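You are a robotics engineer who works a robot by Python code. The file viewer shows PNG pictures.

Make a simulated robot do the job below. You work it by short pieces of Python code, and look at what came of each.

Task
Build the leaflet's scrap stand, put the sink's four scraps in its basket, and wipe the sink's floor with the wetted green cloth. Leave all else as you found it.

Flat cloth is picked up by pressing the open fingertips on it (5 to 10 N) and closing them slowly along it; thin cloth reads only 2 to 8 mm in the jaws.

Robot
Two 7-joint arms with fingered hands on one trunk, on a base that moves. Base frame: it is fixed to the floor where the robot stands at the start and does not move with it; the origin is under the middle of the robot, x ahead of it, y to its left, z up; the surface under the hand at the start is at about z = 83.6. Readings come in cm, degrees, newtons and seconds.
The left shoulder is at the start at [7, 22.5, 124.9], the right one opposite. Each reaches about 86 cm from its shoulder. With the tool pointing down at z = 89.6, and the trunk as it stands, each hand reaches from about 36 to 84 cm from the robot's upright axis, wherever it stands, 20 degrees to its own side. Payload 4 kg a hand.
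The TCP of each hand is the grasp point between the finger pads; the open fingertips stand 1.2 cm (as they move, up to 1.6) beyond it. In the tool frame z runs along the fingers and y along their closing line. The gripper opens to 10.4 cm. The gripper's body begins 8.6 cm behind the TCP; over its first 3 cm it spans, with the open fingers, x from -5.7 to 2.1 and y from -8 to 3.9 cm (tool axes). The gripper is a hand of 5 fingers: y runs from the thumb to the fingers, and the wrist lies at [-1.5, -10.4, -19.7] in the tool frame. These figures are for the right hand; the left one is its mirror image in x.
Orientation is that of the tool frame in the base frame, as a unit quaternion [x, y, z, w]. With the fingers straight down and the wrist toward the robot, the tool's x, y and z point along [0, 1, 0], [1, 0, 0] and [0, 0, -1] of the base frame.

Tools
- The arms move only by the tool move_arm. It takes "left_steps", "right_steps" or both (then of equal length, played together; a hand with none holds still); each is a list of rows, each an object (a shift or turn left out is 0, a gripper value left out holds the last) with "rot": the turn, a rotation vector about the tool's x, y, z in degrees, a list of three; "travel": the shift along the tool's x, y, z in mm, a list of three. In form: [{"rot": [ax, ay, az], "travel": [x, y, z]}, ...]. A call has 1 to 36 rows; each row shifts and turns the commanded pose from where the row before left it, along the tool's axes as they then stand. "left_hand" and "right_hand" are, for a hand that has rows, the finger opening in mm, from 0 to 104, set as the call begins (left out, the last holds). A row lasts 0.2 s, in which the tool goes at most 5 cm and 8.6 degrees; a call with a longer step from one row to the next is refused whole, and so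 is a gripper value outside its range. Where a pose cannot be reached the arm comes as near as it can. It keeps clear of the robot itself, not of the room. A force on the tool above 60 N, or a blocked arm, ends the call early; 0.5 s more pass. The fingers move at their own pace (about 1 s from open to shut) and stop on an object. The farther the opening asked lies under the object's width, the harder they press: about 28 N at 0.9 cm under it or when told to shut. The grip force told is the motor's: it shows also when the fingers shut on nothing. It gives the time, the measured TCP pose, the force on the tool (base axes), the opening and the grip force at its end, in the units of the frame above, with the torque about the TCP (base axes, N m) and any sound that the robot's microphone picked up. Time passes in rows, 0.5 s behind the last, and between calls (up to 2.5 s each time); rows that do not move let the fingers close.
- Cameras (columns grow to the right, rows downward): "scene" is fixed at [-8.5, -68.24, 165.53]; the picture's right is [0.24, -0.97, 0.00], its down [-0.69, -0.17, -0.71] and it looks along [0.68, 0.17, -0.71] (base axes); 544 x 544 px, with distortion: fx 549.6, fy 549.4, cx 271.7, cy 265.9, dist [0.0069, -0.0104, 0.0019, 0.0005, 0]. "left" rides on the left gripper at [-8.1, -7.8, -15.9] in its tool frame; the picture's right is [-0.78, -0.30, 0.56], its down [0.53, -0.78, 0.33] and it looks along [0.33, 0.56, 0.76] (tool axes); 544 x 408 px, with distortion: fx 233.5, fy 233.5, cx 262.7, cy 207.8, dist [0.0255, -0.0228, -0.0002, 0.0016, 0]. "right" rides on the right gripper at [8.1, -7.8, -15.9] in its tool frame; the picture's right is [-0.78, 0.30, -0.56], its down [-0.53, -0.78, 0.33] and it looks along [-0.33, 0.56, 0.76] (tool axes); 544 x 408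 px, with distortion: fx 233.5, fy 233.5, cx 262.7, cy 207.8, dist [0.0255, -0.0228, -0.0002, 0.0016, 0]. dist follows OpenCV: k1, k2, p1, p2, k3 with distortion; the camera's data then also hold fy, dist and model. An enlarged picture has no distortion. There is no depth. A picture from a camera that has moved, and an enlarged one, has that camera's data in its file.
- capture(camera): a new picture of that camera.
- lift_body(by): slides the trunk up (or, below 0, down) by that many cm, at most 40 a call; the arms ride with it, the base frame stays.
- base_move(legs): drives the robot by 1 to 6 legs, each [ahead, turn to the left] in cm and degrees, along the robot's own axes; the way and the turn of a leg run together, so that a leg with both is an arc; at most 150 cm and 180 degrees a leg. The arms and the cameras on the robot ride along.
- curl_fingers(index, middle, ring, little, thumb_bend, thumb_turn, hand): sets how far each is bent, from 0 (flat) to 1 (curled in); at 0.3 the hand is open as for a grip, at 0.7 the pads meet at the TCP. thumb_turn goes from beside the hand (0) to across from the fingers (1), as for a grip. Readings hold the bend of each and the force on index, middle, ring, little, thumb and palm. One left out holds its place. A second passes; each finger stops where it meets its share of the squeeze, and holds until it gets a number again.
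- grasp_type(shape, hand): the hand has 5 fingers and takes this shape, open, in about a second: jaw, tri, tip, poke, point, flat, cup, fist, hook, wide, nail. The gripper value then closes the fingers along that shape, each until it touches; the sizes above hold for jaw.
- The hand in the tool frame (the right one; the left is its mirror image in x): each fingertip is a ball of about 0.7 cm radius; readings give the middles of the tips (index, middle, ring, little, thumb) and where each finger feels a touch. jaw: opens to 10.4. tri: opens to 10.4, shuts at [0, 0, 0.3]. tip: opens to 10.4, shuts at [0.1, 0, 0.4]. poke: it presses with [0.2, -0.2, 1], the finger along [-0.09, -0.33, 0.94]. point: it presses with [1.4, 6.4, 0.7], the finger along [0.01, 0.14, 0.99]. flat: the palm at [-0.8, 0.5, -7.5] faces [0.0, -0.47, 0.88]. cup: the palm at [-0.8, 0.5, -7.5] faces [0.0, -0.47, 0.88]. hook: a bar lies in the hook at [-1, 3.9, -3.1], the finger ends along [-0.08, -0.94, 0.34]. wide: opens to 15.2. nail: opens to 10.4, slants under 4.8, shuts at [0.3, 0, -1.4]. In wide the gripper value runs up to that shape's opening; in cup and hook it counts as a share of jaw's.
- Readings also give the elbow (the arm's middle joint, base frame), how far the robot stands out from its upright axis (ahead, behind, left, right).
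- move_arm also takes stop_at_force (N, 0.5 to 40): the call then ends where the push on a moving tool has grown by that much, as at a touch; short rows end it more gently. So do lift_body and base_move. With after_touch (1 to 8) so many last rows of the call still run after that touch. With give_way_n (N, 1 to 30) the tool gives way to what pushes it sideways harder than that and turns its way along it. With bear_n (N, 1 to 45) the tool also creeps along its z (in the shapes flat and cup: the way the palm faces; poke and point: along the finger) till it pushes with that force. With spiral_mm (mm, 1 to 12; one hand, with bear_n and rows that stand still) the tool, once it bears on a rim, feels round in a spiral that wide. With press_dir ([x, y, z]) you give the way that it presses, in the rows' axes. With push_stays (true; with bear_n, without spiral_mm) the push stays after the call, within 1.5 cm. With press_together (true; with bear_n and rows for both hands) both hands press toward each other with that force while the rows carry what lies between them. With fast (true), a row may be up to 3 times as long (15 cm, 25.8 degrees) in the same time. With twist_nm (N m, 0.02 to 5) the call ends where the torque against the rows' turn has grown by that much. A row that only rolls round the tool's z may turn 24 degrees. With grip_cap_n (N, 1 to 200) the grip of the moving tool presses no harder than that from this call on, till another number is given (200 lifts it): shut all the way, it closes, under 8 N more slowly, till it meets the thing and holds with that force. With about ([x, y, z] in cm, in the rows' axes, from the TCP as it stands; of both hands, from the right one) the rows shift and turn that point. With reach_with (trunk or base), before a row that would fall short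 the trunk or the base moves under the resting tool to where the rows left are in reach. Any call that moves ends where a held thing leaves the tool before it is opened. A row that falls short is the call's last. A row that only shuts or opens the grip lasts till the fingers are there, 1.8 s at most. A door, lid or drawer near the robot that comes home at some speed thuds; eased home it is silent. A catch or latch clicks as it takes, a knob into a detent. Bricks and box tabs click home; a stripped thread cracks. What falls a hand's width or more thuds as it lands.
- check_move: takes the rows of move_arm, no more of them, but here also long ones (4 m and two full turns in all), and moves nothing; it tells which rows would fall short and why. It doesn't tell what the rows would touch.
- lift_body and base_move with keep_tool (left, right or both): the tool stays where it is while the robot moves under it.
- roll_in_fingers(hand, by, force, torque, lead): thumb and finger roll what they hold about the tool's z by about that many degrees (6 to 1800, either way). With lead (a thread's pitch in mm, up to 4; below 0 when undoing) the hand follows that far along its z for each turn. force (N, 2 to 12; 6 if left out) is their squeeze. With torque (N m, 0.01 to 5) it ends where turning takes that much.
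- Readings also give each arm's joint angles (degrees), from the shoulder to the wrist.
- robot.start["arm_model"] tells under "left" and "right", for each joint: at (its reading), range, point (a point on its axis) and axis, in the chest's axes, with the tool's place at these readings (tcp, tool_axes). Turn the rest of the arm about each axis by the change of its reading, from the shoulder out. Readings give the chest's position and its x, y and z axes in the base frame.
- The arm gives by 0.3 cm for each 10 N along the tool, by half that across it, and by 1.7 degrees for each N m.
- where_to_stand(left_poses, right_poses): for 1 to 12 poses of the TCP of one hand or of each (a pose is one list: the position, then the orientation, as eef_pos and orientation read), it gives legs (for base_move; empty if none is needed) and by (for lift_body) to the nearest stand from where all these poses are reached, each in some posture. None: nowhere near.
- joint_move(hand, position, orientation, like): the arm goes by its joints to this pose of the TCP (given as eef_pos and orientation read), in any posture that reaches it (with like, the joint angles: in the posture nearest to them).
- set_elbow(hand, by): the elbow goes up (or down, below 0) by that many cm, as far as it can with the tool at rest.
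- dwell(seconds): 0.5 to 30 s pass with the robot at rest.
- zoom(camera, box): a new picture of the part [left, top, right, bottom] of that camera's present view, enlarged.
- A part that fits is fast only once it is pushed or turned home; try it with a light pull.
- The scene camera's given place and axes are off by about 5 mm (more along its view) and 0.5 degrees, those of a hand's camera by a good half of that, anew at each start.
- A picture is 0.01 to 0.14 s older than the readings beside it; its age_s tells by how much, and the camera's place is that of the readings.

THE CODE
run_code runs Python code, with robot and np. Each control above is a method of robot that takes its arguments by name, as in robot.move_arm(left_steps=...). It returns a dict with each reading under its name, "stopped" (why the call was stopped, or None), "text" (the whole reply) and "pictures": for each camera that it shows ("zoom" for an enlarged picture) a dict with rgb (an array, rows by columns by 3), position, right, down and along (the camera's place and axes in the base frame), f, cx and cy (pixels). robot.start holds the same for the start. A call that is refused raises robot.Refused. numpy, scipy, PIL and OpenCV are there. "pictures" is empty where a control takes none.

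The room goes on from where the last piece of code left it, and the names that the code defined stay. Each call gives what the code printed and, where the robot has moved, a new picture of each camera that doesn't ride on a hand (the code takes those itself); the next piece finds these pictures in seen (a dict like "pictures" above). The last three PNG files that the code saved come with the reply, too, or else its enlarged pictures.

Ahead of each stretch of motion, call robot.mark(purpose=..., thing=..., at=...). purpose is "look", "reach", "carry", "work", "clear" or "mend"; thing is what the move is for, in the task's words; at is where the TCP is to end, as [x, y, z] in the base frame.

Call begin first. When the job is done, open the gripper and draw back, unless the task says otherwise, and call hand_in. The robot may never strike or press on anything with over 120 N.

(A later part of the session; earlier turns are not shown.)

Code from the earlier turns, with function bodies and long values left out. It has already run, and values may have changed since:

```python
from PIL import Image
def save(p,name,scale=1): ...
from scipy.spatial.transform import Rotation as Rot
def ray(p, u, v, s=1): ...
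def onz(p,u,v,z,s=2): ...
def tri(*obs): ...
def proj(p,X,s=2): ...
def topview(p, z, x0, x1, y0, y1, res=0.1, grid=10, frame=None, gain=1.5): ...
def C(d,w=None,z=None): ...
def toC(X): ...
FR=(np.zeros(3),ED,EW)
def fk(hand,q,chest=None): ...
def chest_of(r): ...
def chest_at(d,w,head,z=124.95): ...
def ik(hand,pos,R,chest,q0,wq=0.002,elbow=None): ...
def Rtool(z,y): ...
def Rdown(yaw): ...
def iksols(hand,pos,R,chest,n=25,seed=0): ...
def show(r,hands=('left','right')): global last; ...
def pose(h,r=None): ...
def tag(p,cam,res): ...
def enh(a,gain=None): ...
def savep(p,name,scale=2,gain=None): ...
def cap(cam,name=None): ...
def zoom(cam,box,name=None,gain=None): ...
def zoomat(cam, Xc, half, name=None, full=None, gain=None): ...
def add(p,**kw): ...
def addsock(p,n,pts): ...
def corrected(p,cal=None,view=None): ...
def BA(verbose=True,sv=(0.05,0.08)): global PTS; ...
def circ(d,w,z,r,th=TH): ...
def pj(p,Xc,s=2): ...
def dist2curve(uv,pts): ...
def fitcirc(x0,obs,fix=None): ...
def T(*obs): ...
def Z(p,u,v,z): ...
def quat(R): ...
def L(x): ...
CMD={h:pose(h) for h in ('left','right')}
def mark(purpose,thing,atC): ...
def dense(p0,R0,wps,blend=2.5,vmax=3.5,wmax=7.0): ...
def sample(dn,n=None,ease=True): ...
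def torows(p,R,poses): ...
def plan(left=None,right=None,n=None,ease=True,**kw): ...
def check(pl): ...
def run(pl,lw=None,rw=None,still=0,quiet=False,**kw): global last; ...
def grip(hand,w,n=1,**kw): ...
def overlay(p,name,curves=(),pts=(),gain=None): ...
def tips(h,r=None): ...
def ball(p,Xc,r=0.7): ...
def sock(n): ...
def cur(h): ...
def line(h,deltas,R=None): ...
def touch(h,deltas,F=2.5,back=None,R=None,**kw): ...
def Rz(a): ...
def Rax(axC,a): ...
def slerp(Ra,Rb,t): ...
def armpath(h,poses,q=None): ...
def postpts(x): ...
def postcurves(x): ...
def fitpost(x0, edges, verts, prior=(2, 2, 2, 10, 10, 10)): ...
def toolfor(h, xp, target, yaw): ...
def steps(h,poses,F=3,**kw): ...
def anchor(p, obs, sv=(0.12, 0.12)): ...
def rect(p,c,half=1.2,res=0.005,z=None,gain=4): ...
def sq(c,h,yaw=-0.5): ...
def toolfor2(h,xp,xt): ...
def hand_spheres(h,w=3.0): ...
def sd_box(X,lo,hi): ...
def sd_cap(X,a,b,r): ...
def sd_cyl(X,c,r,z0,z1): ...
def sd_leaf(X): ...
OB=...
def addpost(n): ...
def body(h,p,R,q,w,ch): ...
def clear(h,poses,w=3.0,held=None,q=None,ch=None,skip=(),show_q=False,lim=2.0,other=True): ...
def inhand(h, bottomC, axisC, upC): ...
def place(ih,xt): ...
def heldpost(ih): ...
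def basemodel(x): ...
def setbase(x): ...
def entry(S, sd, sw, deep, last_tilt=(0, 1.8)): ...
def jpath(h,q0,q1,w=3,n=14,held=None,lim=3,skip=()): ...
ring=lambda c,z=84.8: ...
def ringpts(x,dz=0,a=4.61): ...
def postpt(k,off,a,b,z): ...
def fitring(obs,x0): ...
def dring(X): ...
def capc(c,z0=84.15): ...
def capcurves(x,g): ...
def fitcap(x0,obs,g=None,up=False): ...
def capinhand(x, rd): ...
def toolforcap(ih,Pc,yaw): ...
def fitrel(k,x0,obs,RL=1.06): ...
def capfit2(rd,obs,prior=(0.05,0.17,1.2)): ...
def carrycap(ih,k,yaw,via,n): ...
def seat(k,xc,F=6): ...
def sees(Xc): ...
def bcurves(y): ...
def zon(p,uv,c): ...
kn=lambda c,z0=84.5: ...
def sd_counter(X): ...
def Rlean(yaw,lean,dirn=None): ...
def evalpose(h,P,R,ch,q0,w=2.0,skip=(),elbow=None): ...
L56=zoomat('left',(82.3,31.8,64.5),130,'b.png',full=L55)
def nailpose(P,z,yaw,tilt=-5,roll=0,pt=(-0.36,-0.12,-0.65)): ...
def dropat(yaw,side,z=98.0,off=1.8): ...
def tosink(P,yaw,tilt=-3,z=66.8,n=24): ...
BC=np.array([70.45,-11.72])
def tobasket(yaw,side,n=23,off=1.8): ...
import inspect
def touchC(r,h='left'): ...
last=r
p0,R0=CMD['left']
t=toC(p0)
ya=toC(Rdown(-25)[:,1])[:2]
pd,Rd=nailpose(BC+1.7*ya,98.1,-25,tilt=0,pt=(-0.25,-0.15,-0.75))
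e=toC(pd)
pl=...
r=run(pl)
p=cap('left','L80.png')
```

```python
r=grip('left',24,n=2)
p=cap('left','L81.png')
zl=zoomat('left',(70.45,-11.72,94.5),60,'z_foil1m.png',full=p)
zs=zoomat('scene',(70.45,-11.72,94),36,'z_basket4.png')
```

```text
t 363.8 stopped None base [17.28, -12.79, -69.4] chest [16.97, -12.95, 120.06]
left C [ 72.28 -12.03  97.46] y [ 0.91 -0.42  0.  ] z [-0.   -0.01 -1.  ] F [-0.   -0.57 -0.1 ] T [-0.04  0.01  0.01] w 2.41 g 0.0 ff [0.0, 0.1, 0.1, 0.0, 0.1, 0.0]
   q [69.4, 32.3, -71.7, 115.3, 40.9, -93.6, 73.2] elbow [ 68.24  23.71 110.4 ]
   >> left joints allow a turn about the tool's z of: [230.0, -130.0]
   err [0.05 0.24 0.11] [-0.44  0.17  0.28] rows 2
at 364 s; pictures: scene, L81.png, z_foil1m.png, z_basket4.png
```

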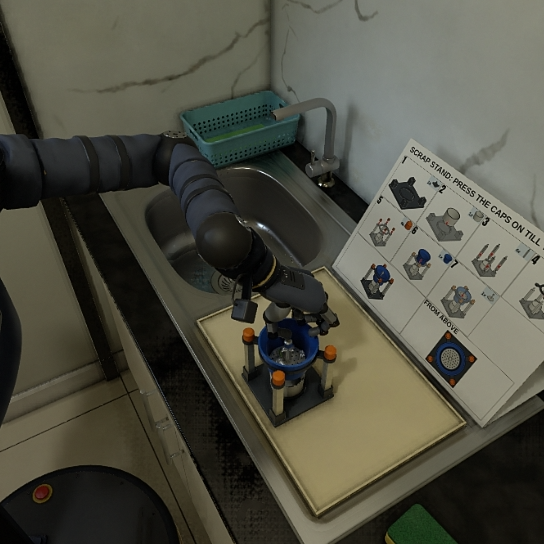

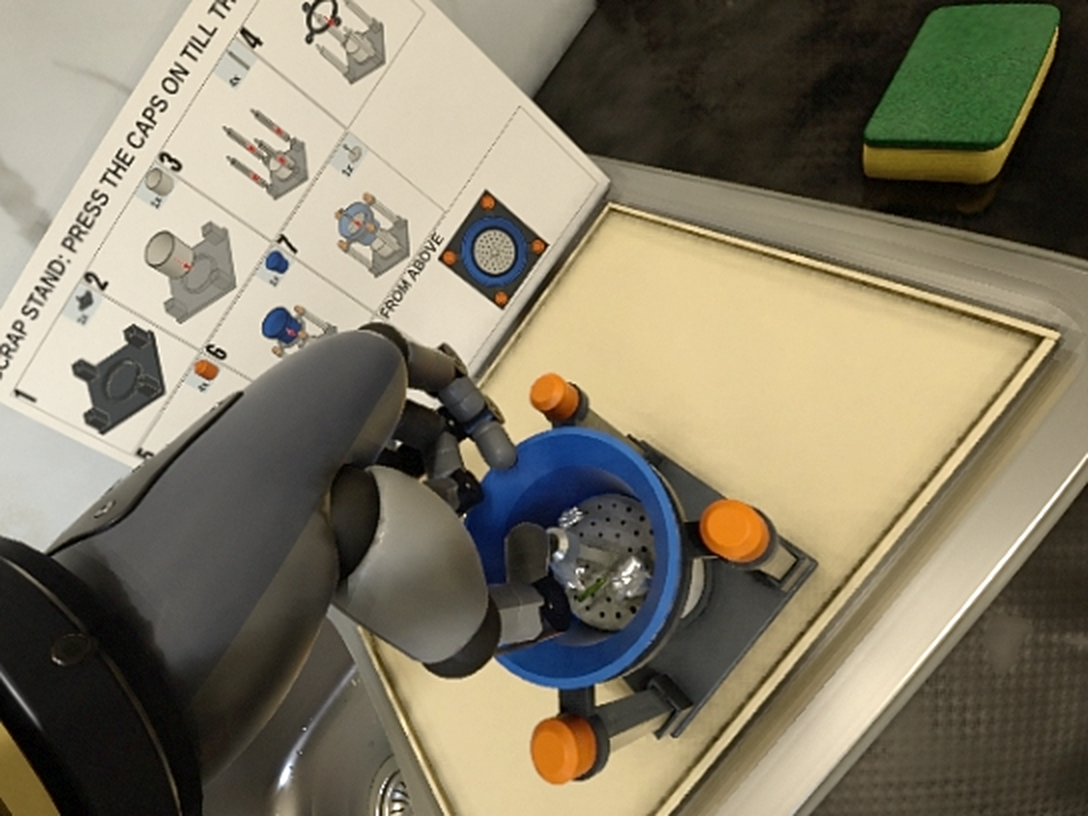

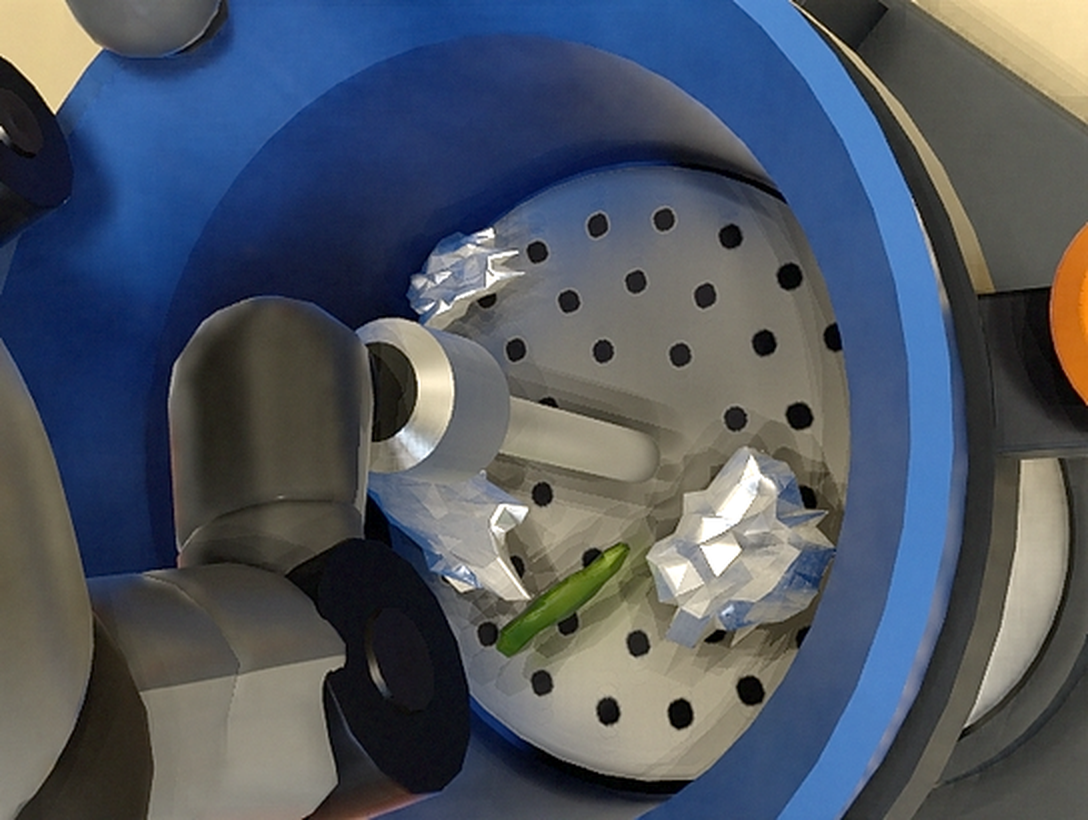

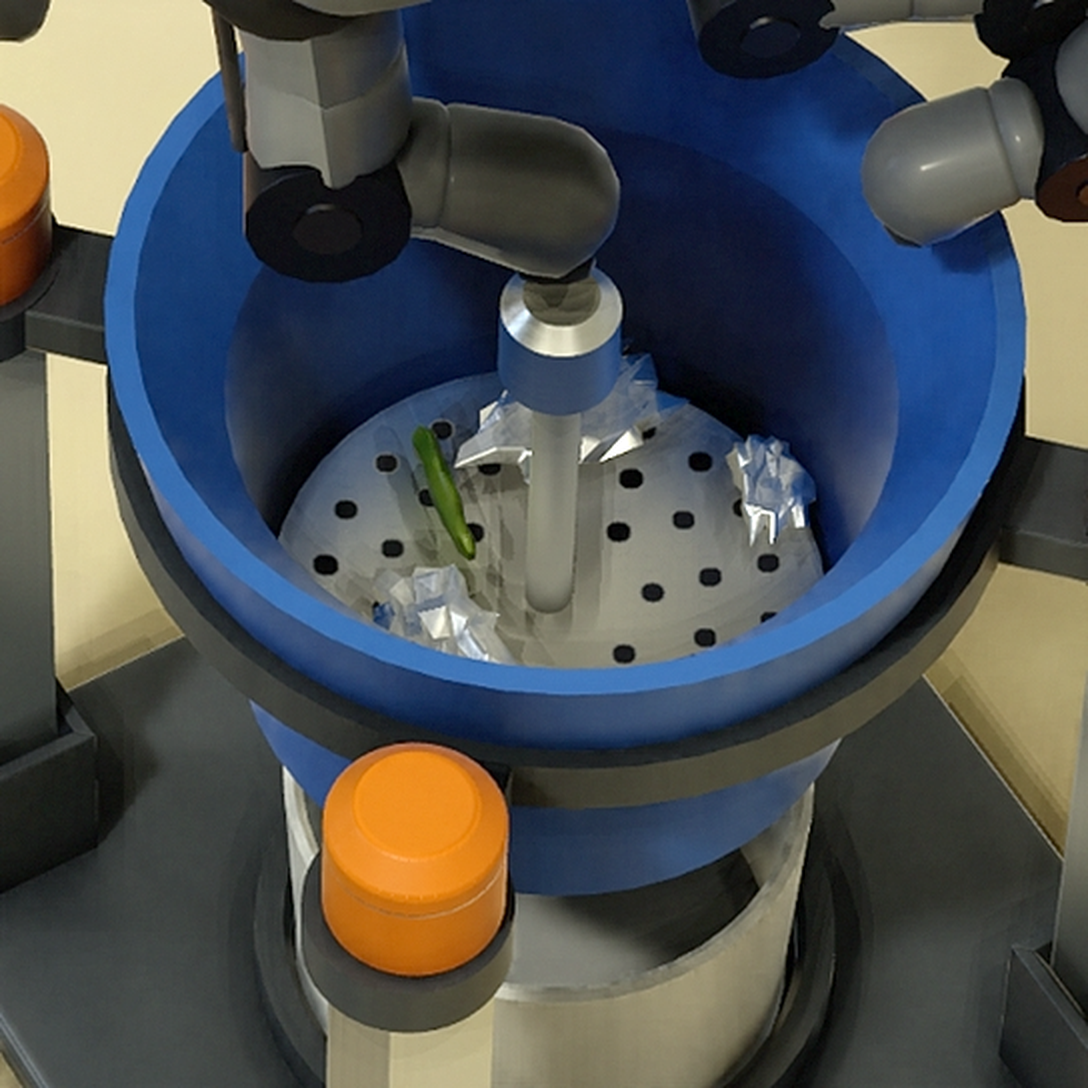

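```python
ZT=zoomat('scene',(103,33.4,97),62,'z_tap.png',gain=1.6)
ZTe=zoomat('scene',(100,59,88),68,'z_teal.png',gain=1.6)
im=topview(corrected(L56),64.34,64,100,12,52,0.04,5,FR,1.6); Image.fromarray(im).save('top_before.png')
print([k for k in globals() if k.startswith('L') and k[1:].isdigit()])
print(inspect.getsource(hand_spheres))
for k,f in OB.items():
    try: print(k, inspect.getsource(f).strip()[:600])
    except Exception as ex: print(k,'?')
```

```text
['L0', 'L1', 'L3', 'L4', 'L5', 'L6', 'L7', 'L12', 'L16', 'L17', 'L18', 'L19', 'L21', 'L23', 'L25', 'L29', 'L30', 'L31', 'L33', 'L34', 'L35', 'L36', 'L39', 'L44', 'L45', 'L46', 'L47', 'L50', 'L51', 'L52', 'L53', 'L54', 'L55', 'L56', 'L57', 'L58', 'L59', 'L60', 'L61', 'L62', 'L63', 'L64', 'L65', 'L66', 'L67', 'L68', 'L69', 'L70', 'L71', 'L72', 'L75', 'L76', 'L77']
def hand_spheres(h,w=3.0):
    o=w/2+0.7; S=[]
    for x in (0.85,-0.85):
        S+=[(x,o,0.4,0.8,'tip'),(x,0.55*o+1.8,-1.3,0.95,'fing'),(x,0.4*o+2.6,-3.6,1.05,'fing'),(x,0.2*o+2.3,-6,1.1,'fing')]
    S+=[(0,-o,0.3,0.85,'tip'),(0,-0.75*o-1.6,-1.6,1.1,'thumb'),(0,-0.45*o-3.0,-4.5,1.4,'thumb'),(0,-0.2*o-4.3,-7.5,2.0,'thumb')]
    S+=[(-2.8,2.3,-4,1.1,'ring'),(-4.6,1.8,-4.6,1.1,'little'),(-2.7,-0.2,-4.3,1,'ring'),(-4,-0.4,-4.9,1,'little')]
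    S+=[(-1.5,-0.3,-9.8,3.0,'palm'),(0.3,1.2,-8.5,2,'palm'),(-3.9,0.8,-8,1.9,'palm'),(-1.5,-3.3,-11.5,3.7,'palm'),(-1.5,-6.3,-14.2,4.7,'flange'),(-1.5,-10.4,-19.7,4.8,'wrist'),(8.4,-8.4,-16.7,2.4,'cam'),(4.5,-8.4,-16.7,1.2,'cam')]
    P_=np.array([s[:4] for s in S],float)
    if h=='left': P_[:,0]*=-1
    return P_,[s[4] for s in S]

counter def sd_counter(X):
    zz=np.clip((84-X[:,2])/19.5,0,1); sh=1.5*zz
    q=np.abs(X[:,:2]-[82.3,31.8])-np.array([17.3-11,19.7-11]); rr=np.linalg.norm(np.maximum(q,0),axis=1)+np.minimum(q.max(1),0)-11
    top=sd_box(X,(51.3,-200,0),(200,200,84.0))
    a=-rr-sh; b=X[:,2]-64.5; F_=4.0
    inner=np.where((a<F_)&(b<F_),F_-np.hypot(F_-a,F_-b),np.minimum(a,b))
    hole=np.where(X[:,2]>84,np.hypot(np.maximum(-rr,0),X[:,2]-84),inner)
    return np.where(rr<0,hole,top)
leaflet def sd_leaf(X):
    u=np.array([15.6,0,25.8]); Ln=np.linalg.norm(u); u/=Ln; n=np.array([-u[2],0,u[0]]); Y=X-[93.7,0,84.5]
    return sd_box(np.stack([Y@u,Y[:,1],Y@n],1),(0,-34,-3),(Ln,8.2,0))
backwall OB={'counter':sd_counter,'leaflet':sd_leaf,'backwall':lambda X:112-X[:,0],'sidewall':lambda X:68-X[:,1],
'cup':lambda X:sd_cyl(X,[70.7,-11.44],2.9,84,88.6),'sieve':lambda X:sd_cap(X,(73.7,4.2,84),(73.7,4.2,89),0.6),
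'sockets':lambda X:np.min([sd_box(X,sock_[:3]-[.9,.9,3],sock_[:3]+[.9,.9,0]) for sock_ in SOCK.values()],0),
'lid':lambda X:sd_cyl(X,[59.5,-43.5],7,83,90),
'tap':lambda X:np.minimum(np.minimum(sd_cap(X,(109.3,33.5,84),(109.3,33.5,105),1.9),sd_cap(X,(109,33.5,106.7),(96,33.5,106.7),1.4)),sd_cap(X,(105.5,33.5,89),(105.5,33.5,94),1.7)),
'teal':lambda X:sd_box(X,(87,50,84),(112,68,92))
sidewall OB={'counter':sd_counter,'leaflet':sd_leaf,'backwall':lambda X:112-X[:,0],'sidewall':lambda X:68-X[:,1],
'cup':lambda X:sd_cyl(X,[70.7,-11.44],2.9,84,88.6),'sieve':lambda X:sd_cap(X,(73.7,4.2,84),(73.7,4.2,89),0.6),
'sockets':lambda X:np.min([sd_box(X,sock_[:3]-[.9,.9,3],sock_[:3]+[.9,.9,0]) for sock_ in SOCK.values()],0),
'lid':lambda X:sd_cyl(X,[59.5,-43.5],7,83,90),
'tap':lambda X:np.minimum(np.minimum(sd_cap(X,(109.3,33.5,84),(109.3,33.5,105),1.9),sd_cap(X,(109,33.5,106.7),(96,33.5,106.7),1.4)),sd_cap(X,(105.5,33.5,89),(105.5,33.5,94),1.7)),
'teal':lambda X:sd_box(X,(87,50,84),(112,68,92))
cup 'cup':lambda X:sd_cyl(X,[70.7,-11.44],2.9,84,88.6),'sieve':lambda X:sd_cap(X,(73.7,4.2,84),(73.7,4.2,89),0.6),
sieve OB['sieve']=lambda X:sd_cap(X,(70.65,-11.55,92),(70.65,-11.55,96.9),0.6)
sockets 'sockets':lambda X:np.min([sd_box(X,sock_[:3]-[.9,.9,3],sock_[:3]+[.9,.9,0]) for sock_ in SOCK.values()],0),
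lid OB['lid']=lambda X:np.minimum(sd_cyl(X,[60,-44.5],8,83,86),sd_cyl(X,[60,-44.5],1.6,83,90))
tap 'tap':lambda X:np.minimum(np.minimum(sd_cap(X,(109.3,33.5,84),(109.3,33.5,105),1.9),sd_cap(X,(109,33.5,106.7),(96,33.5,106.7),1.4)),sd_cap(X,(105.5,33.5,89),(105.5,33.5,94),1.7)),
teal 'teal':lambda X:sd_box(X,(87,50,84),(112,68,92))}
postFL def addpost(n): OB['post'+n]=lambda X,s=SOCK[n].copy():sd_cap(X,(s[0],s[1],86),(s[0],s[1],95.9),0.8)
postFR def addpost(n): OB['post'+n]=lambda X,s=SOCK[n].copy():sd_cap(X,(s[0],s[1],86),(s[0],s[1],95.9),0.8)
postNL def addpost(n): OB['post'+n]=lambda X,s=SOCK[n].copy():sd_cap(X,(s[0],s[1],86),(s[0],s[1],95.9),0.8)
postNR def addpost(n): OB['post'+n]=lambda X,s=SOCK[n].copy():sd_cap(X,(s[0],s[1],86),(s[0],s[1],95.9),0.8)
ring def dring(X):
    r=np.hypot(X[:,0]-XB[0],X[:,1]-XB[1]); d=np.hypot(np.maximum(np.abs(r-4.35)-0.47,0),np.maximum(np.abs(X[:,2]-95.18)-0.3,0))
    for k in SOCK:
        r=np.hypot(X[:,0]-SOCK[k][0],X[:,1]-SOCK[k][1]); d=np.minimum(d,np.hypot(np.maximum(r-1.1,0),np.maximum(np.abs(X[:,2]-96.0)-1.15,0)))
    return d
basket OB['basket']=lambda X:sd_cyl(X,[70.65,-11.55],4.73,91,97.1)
at 364 s; pictures: z_tap.png, z_teal.png, top_before.png
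```

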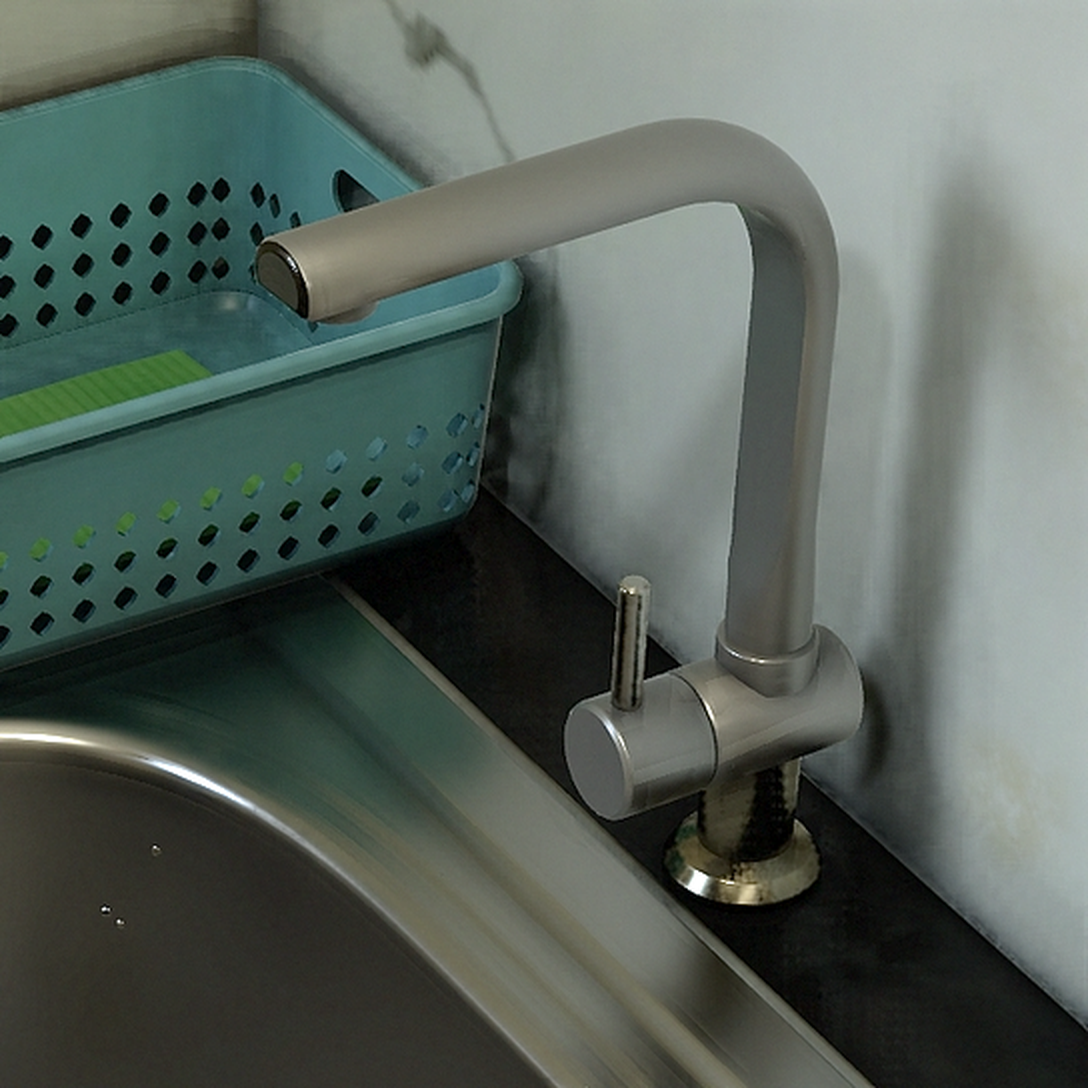

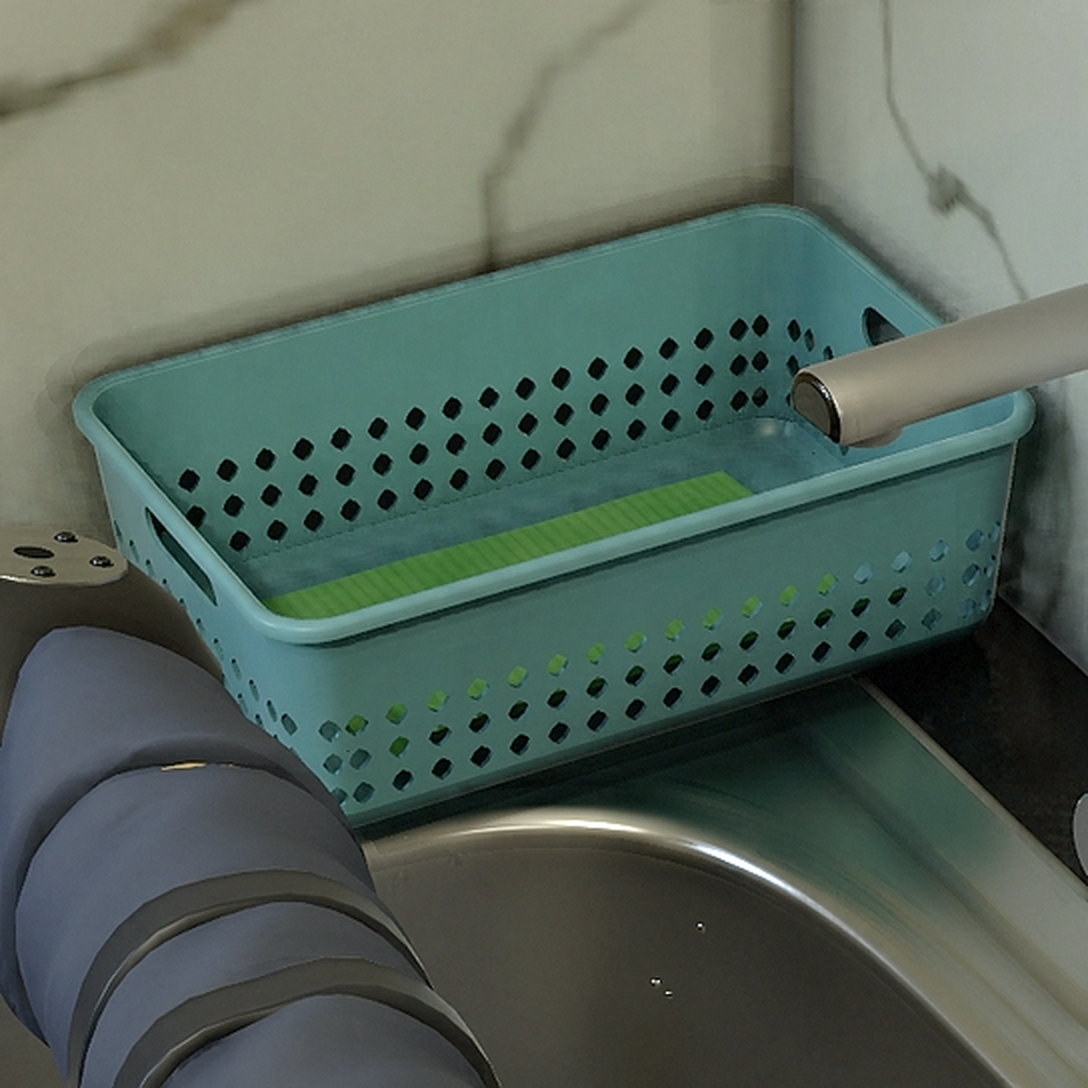

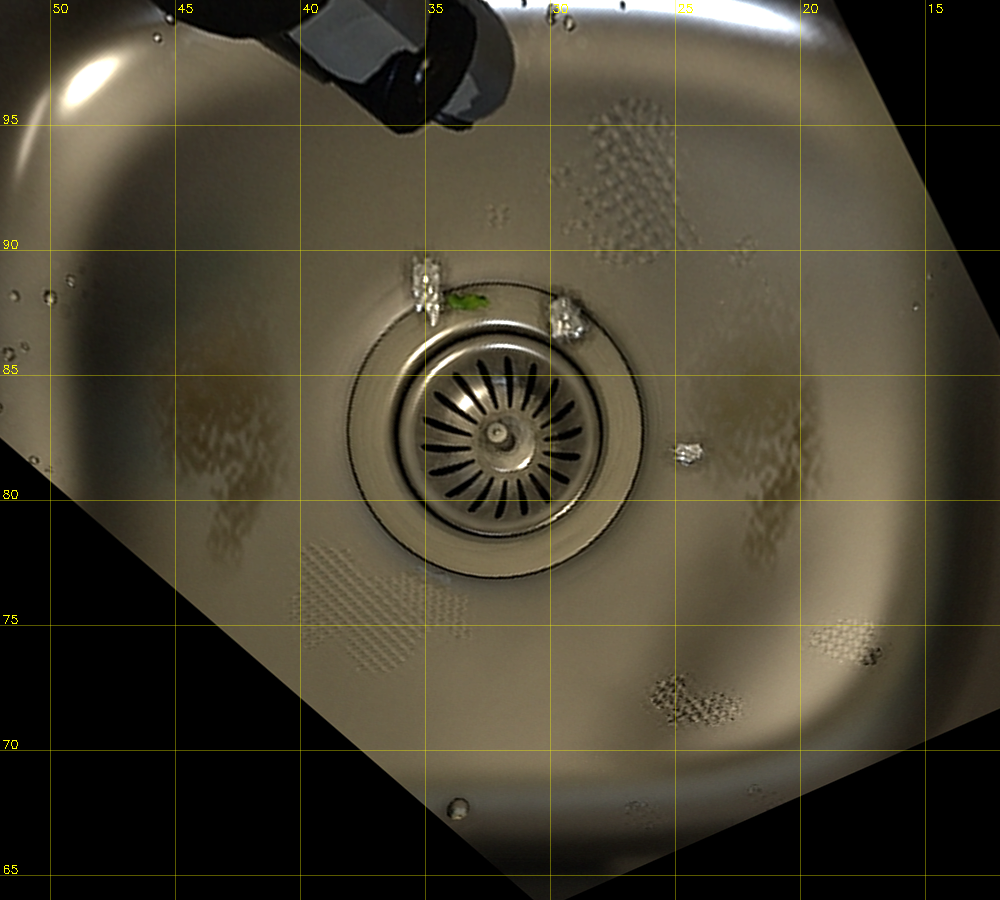

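```python
def tapsd(X):
    return np.min([sd_cap(X,(109.3,33.5,84),(109.3,33.5,105),1.6),sd_cap(X,(109,33.5,106.7),(95.8,33.5,106.7),1.4),sd_cap(X,(106,33.5,89.5),(110,33.5,89.5),1.7)],0)
OB['tap']=tapsd
OB['stream']=lambda X:sd_cap(X,(96.7,33.4,105),(96.7,33.4,66),0.5)
ch=chest_of(last); q0=np.array(last['left_joint angles'])
PIN=np.array([105.4,33.4,93.2])
def Rpin(az,el,rollv=0):
    z=np.array([np.cos(np.radians(el))*np.cos(np.radians(az)),np.cos(np.radians(el))*np.sin(np.radians(az)),-np.sin(np.radians(el))])
    y=np.array([-np.sin(np.radians(az)),np.cos(np.radians(az)),0])
    return Rtool(z,y)@Rot.from_rotvec(np.radians([0,0,rollv])).as_matrix()
for az in (20,30,40):
  for el in (25,35,45):
    R=Rpin(az,el)
    out=[]
    for ez in (100,108):
        q,ep,er=ik('left',C(PIN),R,ch,np.array([50,50,-70,70,30,-70,120.]),wq=0.003,elbow=ez)
        X,rad,nm,pts=body('left',C(PIN),R,q,3.0,ch)
        d={k:round(float((OB[k](X)-rad).min()),1) for k in ('tap','stream','leaflet','counter','backwall')}
        print(az,el,ez,q.round(0),round(ep,1),round(er,1),d,pts[3].round(0))
```

```text
20 25 100 [ 44.  36. -30.  56. -25. -85. 163.] 0.0 0.0 {'tap': 1.1, 'stream': -0.6, 'leaflet': 8.7, 'counter': 5.9, 'backwall': 4.7} [ 63.  29. 102.]
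20 25 108 [ 52.  43. -53.  56.  -7. -88. 172.] 0.0 0.0 {'tap': 1.1, 'stream': -0.6, 'leaflet': 8.7, 'counter': 5.9, 'backwall': 4.7} [ 64.  31. 105.]
20 35 100 [ 46.  34. -23.  55. -23. -87. 150.] 0.0 0.0 {'tap': 1.1, 'stream': -0.2, 'leaflet': 9.3, 'counter': 7.0, 'backwall': 4.8} [ 64.  28. 102.]
20 35 108 [ 59.  45. -61.  55.   6. -89. 165.] 0.0 0.0 {'tap': 1.1, 'stream': -0.2, 'leaflet': 9.3, 'counter': 7.0, 'backwall': 4.8} [ 66.  32. 108.]
20 45 100 [ 50.  31. -16.  50. -23. -89. 138.] 0.0 0.0 {'tap': 1.2, 'stream': -0.2, 'leaflet': 9.7, 'counter': 7.5, 'backwall': 4.8} [ 65.  26. 103.]
20 45 108 [ 60.  42. -54.  50.   8. -90. 153.] 0.0 0.0 {'tap': 1.2, 'stream': -0.2, 'leaflet': 9.7, 'counter': 7.5, 'backwall': 4.8} [ 66.  30. 108.]
30 25 100 [ 51.  29. -28.  41. -32. -88. 166.] 0.0 0.0 {'tap': 0.7, 'stream': 0.7, 'leaflet': 5.3, 'counter': 5.9, 'backwall': 4.4} [ 65.  24. 103.]
30 25 108 [ 56.  33. -46.  41. -16. -91. 172.] 0.0 0.0 {'tap': 0.7, 'stream': 0.7, 'leaflet': 5.3, 'counter': 5.9, 'backwall': 4.4} [ 66.  26. 105.]
30 35 100 [ 54.  27. -21.  40. -30. -89. 155.] 0.0 0.0 {'tap': 0.7, 'stream': 0.7, 'leaflet': 6.2, 'counter': 7.0, 'backwall': 4.4} [ 66.  23. 104.]
30 35 108 [ 63.  36. -60.  40.   4. -92. 167.] 0.0 0.0 {'tap': 0.7, 'stream': 0.7, 'leaflet': 6.2, 'counter': 7.0, 'backwall': 4.4} [ 67.  27. 108.]
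30 45 100 [ 59.  26. -16.  34. -28. -90. 146.] 0.0 0.1 {'tap': 0.8, 'stream': 1.1, 'leaflet': 6.9, 'counter': 7.5, 'backwall': 4.5} [ 67.  22. 107.]
30 45 108 [ 65.  33. -50.  33.   2. -92. 155.] 0.0 0.0 {'tap': 0.8, 'stream': 1.1, 'leaflet': 6.9, 'counter': 7.5, 'backwall': 4.5} [ 68.  25. 109.]
40 25 100 [ 63.  17.   2.  17. -64. -83. 172.] 0.3 1.1 {'tap': 0.3, 'stream': 1.4, 'leaflet': 2.2, 'counter': 5.9, 'backwall': 4.1} [ 67.  17. 107.]
40 25 108 [ 63.  17.   5.  16. -68. -83. 172.] 0.3 1.0 {'tap': 0.3, 'stream': 1.4, 'leaflet': 2.2, 'counter': 5.9, 'backwall': 4.1} [ 67.  17. 108.]
40 35 100 [ 71.  22. -54.  10.  -4. -86. 169.] 0.3 0.9 {'tap': 0.4, 'stream': 1.5, 'leaflet': 3.3, 'counter': 7.0, 'backwall': 4.1} [ 69.  18. 111.]
40 35 108 [ 73.  22. -70.   8.  12. -85. 171.] 0.3 0.9 {'tap': 0.4, 'stream': 1.5, 'leaflet': 3.3, 'counter': 7.0, 'backwall': 4.1} [ 69.  18. 111.]
40 45 100 [ 74.  23. -51.   9.   0. -86. 160.] 0.6 1.9 {'tap': 0.4, 'stream': 1.8, 'leaflet': 4.4, 'counter': 7.5, 'backwall': 3.3} [ 69.  19. 113.]
40 45 108 [ 74.  23. -54.   8.   3. -86. 160.] 0.6 1.9 {'tap': 0.4, 'stream': 1.8, 'leaflet': 4.4, 'counter': 7.5, 'backwall': 3.3} [ 69.  18. 113.]
at 364 s; pictures: none, as the robot has not moved
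```

```python
res=[]
for az in (-60,-45,-30,20,30,40,50,65,80):
  for el in (20,35,50,62):
    for rv in (-50,-35,-20,0,20,35,50,70):
      for flip in (0,180):
        R=Rpin(az,el,rv+flip); yC=toC(R[:,1])
        if abs(yC[1])<0.62: continue
        P_,nm=hand_spheres('left',3.0); X=toC(C(PIN)+P_[:,:3]@R.T); rad=P_[:,3]
        d={k:round(float((OB[k](X)-rad).min()),1) for k in ('tap','stream','leaflet','counter','backwall','teal')}
        if d['tap']<0.5 or d['stream']<1.0 or min(d['leaflet'],d['counter'],d['backwall'],d['teal'])<2: continue
        best=None
        for q0 in ([50,50,-70,70,30,-70,120.],[50,70,-70,50,30,30,-30.]):
            q,ep,er=ik('left',C(PIN),R,ch,np.array(q0),wq=0.003,elbow=106)
            if ep<0.1 and er<0.3 and (best is None or q[3]>best[3]): best=q
        if best is not None and best[3]>30: res.append((az,el,rv+flip,yC.round(2),best.round(0),d))
for x in res: print(*x)
```

```text
at 364 s; pictures: none, as the robot has not moved
```

```python
res=[]; PIN=np.array([105.4,33.4,93.6])
for az in (-75,-60,-45,-30,20,30,40,50,65,80):
  for el in (20,35,50,62):
    for rv in (-70,-50,-35,-20,0,20,35,50,70):
      for flip in (0,180):
        R=Rpin(az,el,rv+flip); yC=toC(R[:,1])
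        if abs(yC[1])<0.55: continue
        P_,nm=hand_spheres('left',2.0); X=toC(C(PIN)+P_[:,:3]@R.T); rad=P_[:,3]
        d={k:round(float((OB[k](X)-rad).min()),1) for k in ('tap','stream','leaflet','counter','backwall','teal')}
        if d['tap']<0.3 or d['stream']<0.3 or min(d['leaflet'],d['counter'],d['backwall'],d['teal'])<1.5: continue
        best=None
        for q0 in ([50,50,-70,70,30,-70,120.],[50,70,-70,50,30,30,-30.]):
            q,ep,er=ik('left',C(PIN),R,ch,np.array(q0),wq=0.003,elbow=106)
            if ep<0.1 and er<0.3 and (best is None or q[3]>best[3]): best=q
        if best is not None and best[3]>20: res.append((az,el,rv+flip,yC.round(2),best.round(0),d))
for x in res: print(*x)
```

```text
20 50 -35 [-0.69  0.62 -0.37] [ 72.  30. -27.  20.   1. -90. 160.] {'tap': 0.3, 'stream': 0.5, 'leaflet': 11.0, 'counter': 7.4, 'backwall': 4.4, 'teal': 13.7}
20 50 -20 [-0.57  0.79 -0.22] [  71.   38.  -59.   33. -156.   91.  -21.] {'tap': 0.6, 'stream': 0.4, 'leaflet': 10.1, 'counter': 7.6, 'backwall': 4.6, 'teal': 13.5}
30 20 -20 [-0.57  0.76 -0.32] [ 51.  17.   9.  42. -57. -80. 172.] {'tap': 0.5, 'stream': 0.7, 'leaflet': 6.1, 'counter': 5.4, 'backwall': 4.5, 'teal': 13.9}
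30 20 0 [-0.5   0.87 -0.  ] [ 51.  29. -32.  41. -32. -88. 172.] {'tap': 0.7, 'stream': 0.7, 'leaflet': 5.0, 'counter': 5.8, 'backwall': 4.7, 'teal': 14.0}
30 35 -20 [-0.64  0.72 -0.28] [  79.   37.  -98.   35.   46.  -86. -172.] {'tap': 0.4, 'stream': 0.7, 'leaflet': 7.2, 'counter': 7.1, 'backwall': 4.4, 'teal': 13.9}
30 35 0 [-0.5   0.87  0.  ] [ 60.  35. -48.  40.  -6. -92. 163.] {'tap': 0.7, 'stream': 0.7, 'leaflet': 6.3, 'counter': 7.4, 'backwall': 4.7, 'teal': 13.9}
30 50 0 [-0.5   0.87 -0.  ] [ 66.  29. -35.  28.  -9. -91. 146.] {'tap': 0.8, 'stream': 1.2, 'leaflet': 7.3, 'counter': 7.9, 'backwall': 3.7, 'teal': 13.7}
40 20 35 [-0.38  0.75  0.54] [ 63.  27. -84.  22.  -7. -90. 165.] {'tap': 0.8, 'stream': 0.4, 'leaflet': 2.4, 'counter': 4.8, 'backwall': 4.9, 'teal': 14.2}
40 35 20 [-0.45  0.85  0.28] [ 64.  28. -57.  26. -11. -91. 156.] {'tap': 0.8, 'stream': 0.9, 'leaflet': 3.5, 'counter': 8.1, 'backwall': 4.8, 'teal': 14.3}
40 35 35 [-0.27  0.84  0.47] [ 61.  34. -63.  37. -11. -92. 147.] {'tap': 0.9, 'stream': 0.4, 'leaflet': 4.3, 'counter': 7.8, 'backwall': 5.1, 'teal': 14.1}
40 50 20 [-0.4   0.89  0.22] [ 66.  18.  11.  20. 116.  83. -47.] {'tap': 1.0, 'stream': 0.9, 'leaflet': 5.2, 'counter': 8.1, 'backwall': 2.6, 'teal': 14.1}
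40 50 35 [-0.19  0.91  0.37] [ 61.  34. -49.  38. -10. -92. 131.] {'tap': 1.0, 'stream': 0.4, 'leaflet': 6.1, 'counter': 7.9, 'backwall': 3.7, 'teal': 14.0}
50 35 50 [-0.21  0.75  0.63] [ 65.  26. -72.  21. -10. -89. 140.] {'tap': 0.5, 'stream': 0.6, 'leaflet': 2.4, 'counter': 7.5, 'backwall': 4.3, 'teal': 14.2}
50 35 70 [0.08 0.63 0.77] [ 53.  34. -51.  43. 148.  88. -62.] {'tap': 0.3, 'stream': 0.6, 'leaflet': 3.2, 'counter': 7.2, 'backwall': 4.7, 'teal': 14.3}
50 50 50 [-0.12  0.86  0.49] [ 64.  30. -52.  30. -13. -90. 124.] {'tap': 0.8, 'stream': 0.8, 'leaflet': 4.6, 'counter': 7.7, 'backwall': 2.5, 'teal': 14.1}
50 50 70 [0.2  0.77 0.6 ] [ 58.  40. -57.  49. -11. -88. 111.] {'tap': 0.4, 'stream': 0.3, 'leaflet': 4.7, 'counter': 7.5, 'backwall': 4.5, 'teal': 14.1}
50 62 70 [0.27 0.86 0.44] [ 59.  39. -46.  48.  -6. -87.  99.] {'tap': 0.4, 'stream': 0.6, 'leaflet': 6.5, 'counter': 7.7, 'backwall': 3.8, 'teal': 14.0}
at 364 s; pictures: none, as the robot has not moved
```

```python
def onw(p,u,v,w):
    a=Z(p,u,v,80.0); b=Z(p,u,v,100.0); t=(w-a[1])/(b[1]-a[1]); return a+t*(b-a)
for k,(u,v) in {'pin top':(634,582),'pin base':(626,706),'handle face centre':(596,762),'collar centre':(768,640),'base centre':(743,852),'col front edge near':(800,620),'col front edge far':(727,615),'spout end':(280,278),'outlet':(352,308),'body back':(850,680)}.items():
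    print(k,[onw(ZT,u,v,w).round(2) for w in (32.2,33.4,34.6)])
# find hand pictures that show the pin
for n in [k for k in globals() if k.startswith('L') and k[1:].isdigit()]:
    p=globals()[n]
    try:
        d=C(PIN)-np.array(p['position']); ca=d@p['along']/np.linalg.norm(d)
        u,v=proj(p,C(PIN),1)[0]
        if ca>0.5 and 0<u<544 and 0<v<408 and np.linalg.norm(d)<60: print(n,p['rgb'].shape,round(np.linalg.norm(d)),round(u),round(v),toC(np.array(p['position'])).round(0))
    except Exception as ex: pass
```

```text
pin top [array([104.5 ,  32.2 ,  95.55]), array([105.37,  33.4 ,  94.58]), array([106.24,  34.6 ,  93.61])]
pin base [array([104.52,  32.2 ,  91.7 ]), array([105.38,  33.4 ,  90.68]), array([106.25,  34.6 ,  89.66])]
handle face centre [array([103.66,  32.2 ,  90.21]), array([104.51,  33.4 ,  89.17]), array([105.37,  34.6 ,  88.13])]
collar centre [array([109.04,  32.2 ,  92.23]), array([109.97,  33.4 ,  91.22]), array([110.9 ,  34.6 ,  90.21])]
base centre [array([108.85,  32.2 ,  85.34]), array([109.77,  33.4 ,  84.23]), array([110.7 ,  34.6 ,  83.12])]
col front edge near [array([110.05,  32.2 ,  92.52]), array([111.  ,  33.4 ,  91.51]), array([111.94,  34.6 ,  90.5 ])]
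col front edge far [array([107.6,  32.2,  93.5]), array([108.51,  33.4 ,  92.51]), array([109.42,  34.6 ,  91.51])]
spout end [array([ 93.75,  32.2 , 107.42]), array([ 94.46,  33.4 , 106.62]), array([ 95.18,  34.6 , 105.81])]
outlet [array([ 95.74,  32.2 , 106.05]), array([ 96.49,  33.4 , 105.23]), array([ 97.23,  34.6 , 104.41])]
body back [array([111.98,  32.2 ,  89.94]), array([112.95,  33.4 ,  88.9 ]), array([113.92,  34.6 ,  87.85])]
L1 (408, 544, 3) 54 196 212 [ 76.   0. 125.]
L4 (408, 544, 3) 44 99 393 [ 66.  28. 113.]
L6 (408, 544, 3) 43 64 400 [ 66.  27. 109.]
L7 (408, 544, 3) 45 115 390 [ 66.  27. 115.]
L12 (408, 544, 3) 45 115 390 [ 66.  27. 115.]
L16 (408, 544, 3) 45 115 390 [ 66.  27. 115.]
L17 (408, 544, 3) 45 115 389 [ 66.  28. 115.]
L25 (408, 544, 3) 45 114 390 [ 66.  27. 115.]
L46 (410, 544, 3) 45 112 276 [ 66.  28. 115.]
L55 (408, 544, 3) 40 140 218 [ 71.  22. 111.]
L57 (408, 544, 3) 37 87 201 [ 71.  22. 104.]
at 364 s; pictures: none, as the robot has not moved
```

```python
for n in ('L55','L57','L46'):
    p=globals()[n]; im=Image.fromarray(enh(p['rgb'],1.8)).crop((0,90,270,330)).resize((1080,960),Image.BICUBIC); im.save('crop_%s.png'%n)
```

```text
at 364 s; pictures: crop_L55.png, crop_L57.png, crop_L46.png
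```

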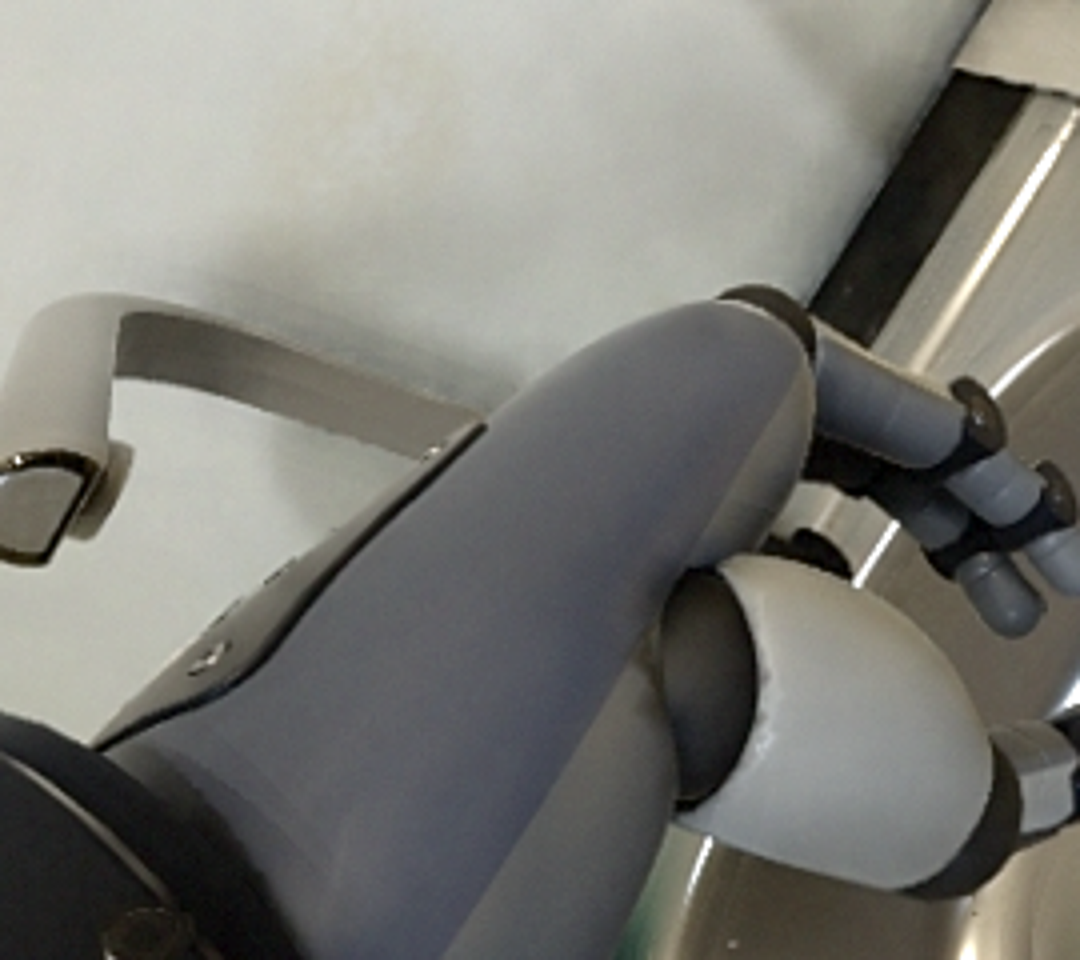

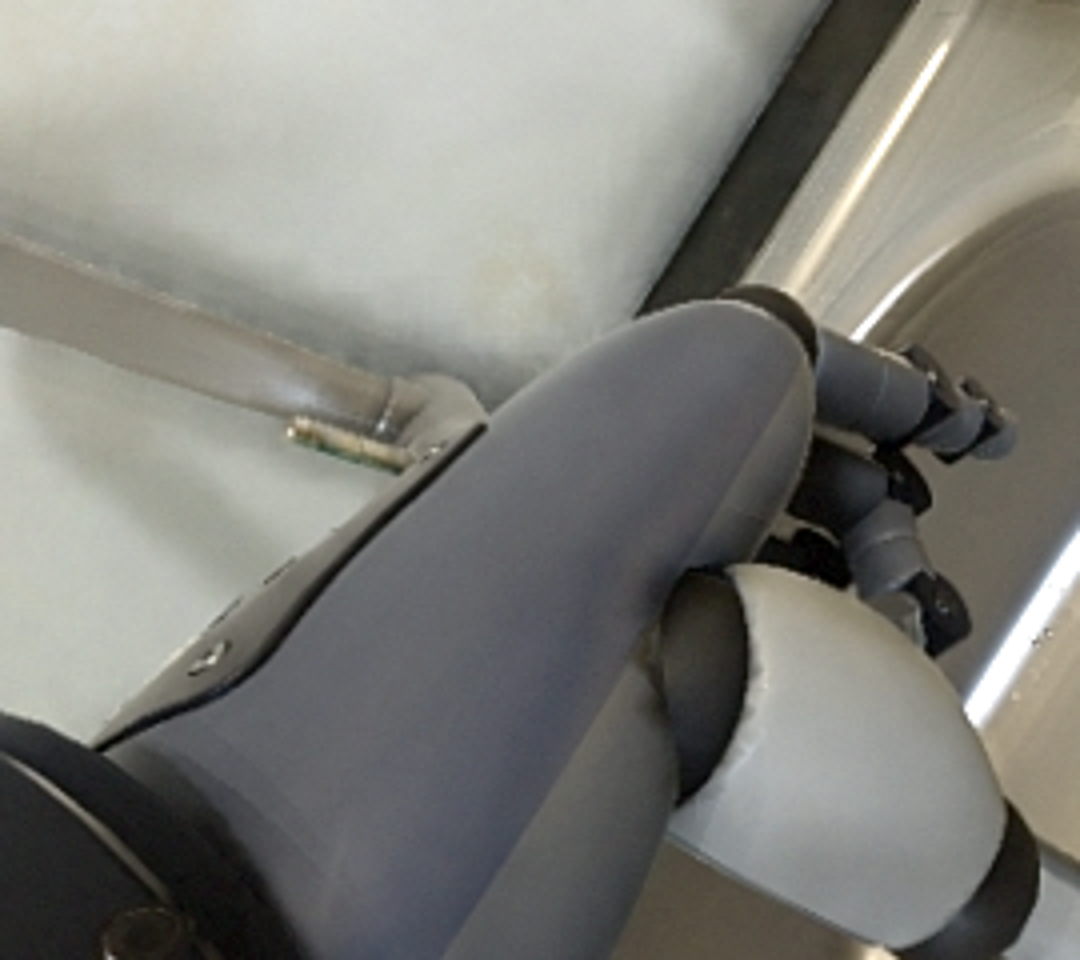

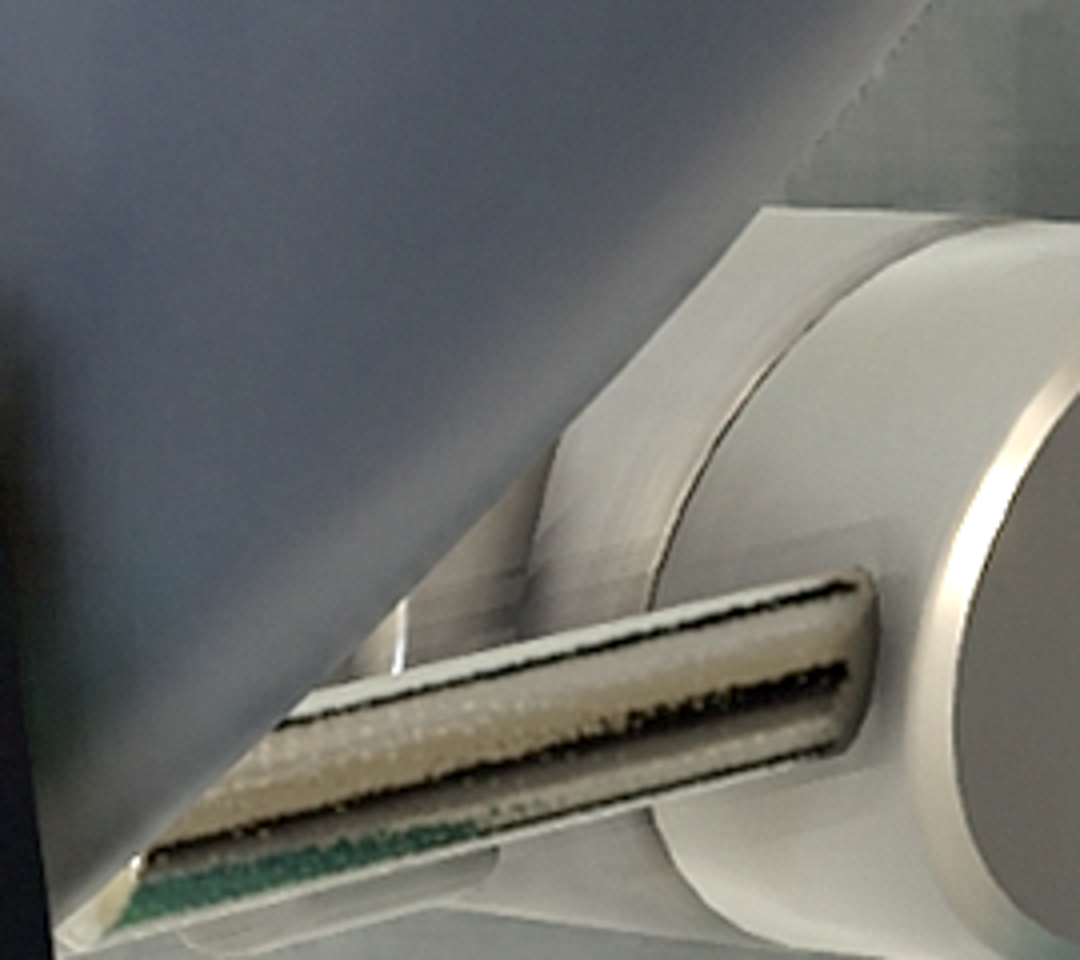

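```python
def tapsd(X):
    return np.min([sd_cap(X,(109.85,33.4,84),(109.85,33.4,105),1.4),sd_cap(X,(109,33.4,106.7),(95.5,33.4,106.7),1.35),sd_cap(X,(105.8,33.4,89.2),(111.5,33.4,89.2),1.6)],0)
OB['tap']=tapsd; OB['stream']=lambda X:sd_cap(X,(96.5,33.4,105),(96.5,33.4,66),0.5); OB['backwall']=lambda X:112.8-X[:,0]
res=[]; PIN=np.array([105.4,33.4,93.5])
for az in (-100,-85,-70,-55,-40):
  for el in (15,25,35,45,55):
    for rv in (-40,-20,0,20,40,60):
        R=Rpin(az,el,rv); yC=toC(R[:,1])
        if abs(yC[2])>0.6: continue
        P_,nm=hand_spheres('left',2.0); X=toC(C(PIN)+P_[:,:3]@R.T); rad=P_[:,3]
        d={k:round(float((OB[k](X)-rad).min()),1) for k in ('tap','stream','counter','backwall','teal')}
        if d['tap']<0.4 or d['stream']<1.2 or min(d['counter'],d['backwall'],d['teal'])<1.5: continue
        best=None
        for q0 in ([50,50,-70,70,30,-70,120.],[50,70,-70,50,30,30,-30.],[50,70,-70,50,30,60,60.]):
            q,ep,er=ik('left',C(PIN),R,ch,np.array(q0),wq=0.003,elbow=110)
            if ep<0.1 and er<0.3 and (best is None or q[3]>best[3]+1): best=q
        if best is not None and best[3]>20: res.append((az,el,rv,yC.round(2),best.round(0),d))
for x in res: print(*x)
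```

```text
-85 45 -40 [ 0.72  0.52 -0.45] [ 63.  50. -21.  25.  62. -67.  40.] {'tap': 0.4, 'stream': 2.7, 'counter': 7.2, 'backwall': 3.6, 'teal': 7.9}
-70 25 0 [0.94 0.34 0.  ] [ 54.  65. -73.  37.  -0.  35. 156.] {'tap': 0.4, 'stream': 2.8, 'counter': 6.2, 'backwall': 4.2, 'teal': 3.9}
-70 35 -40 [ 0.59  0.61 -0.53] [ 50.  60. -32.  44.  80. -56.  66.] {'tap': 0.4, 'stream': 2.2, 'counter': 7.0, 'backwall': 4.5, 'teal': 7.8}
-55 25 20 [0.85 0.42 0.31] [ 38.  68. -57.  51.  35.  22. 106.] {'tap': 0.6, 'stream': 1.3, 'counter': 7.0, 'backwall': 4.7, 'teal': 2.9}
-55 35 40 [0.84 0.14 0.53] [ 45.  66. -62.  43.  20.  33. 100.] {'tap': 0.5, 'stream': 2.1, 'counter': 7.6, 'backwall': 4.5, 'teal': 2.6}
-55 45 40 [0.89 0.07 0.45] [ 47.  69. -61.  48.  -5.  25. 118.] {'tap': 0.4, 'stream': 1.9, 'counter': 7.7, 'backwall': 4.4, 'teal': 6.1}
at 364 s; pictures: none, as the robot has not moved
```

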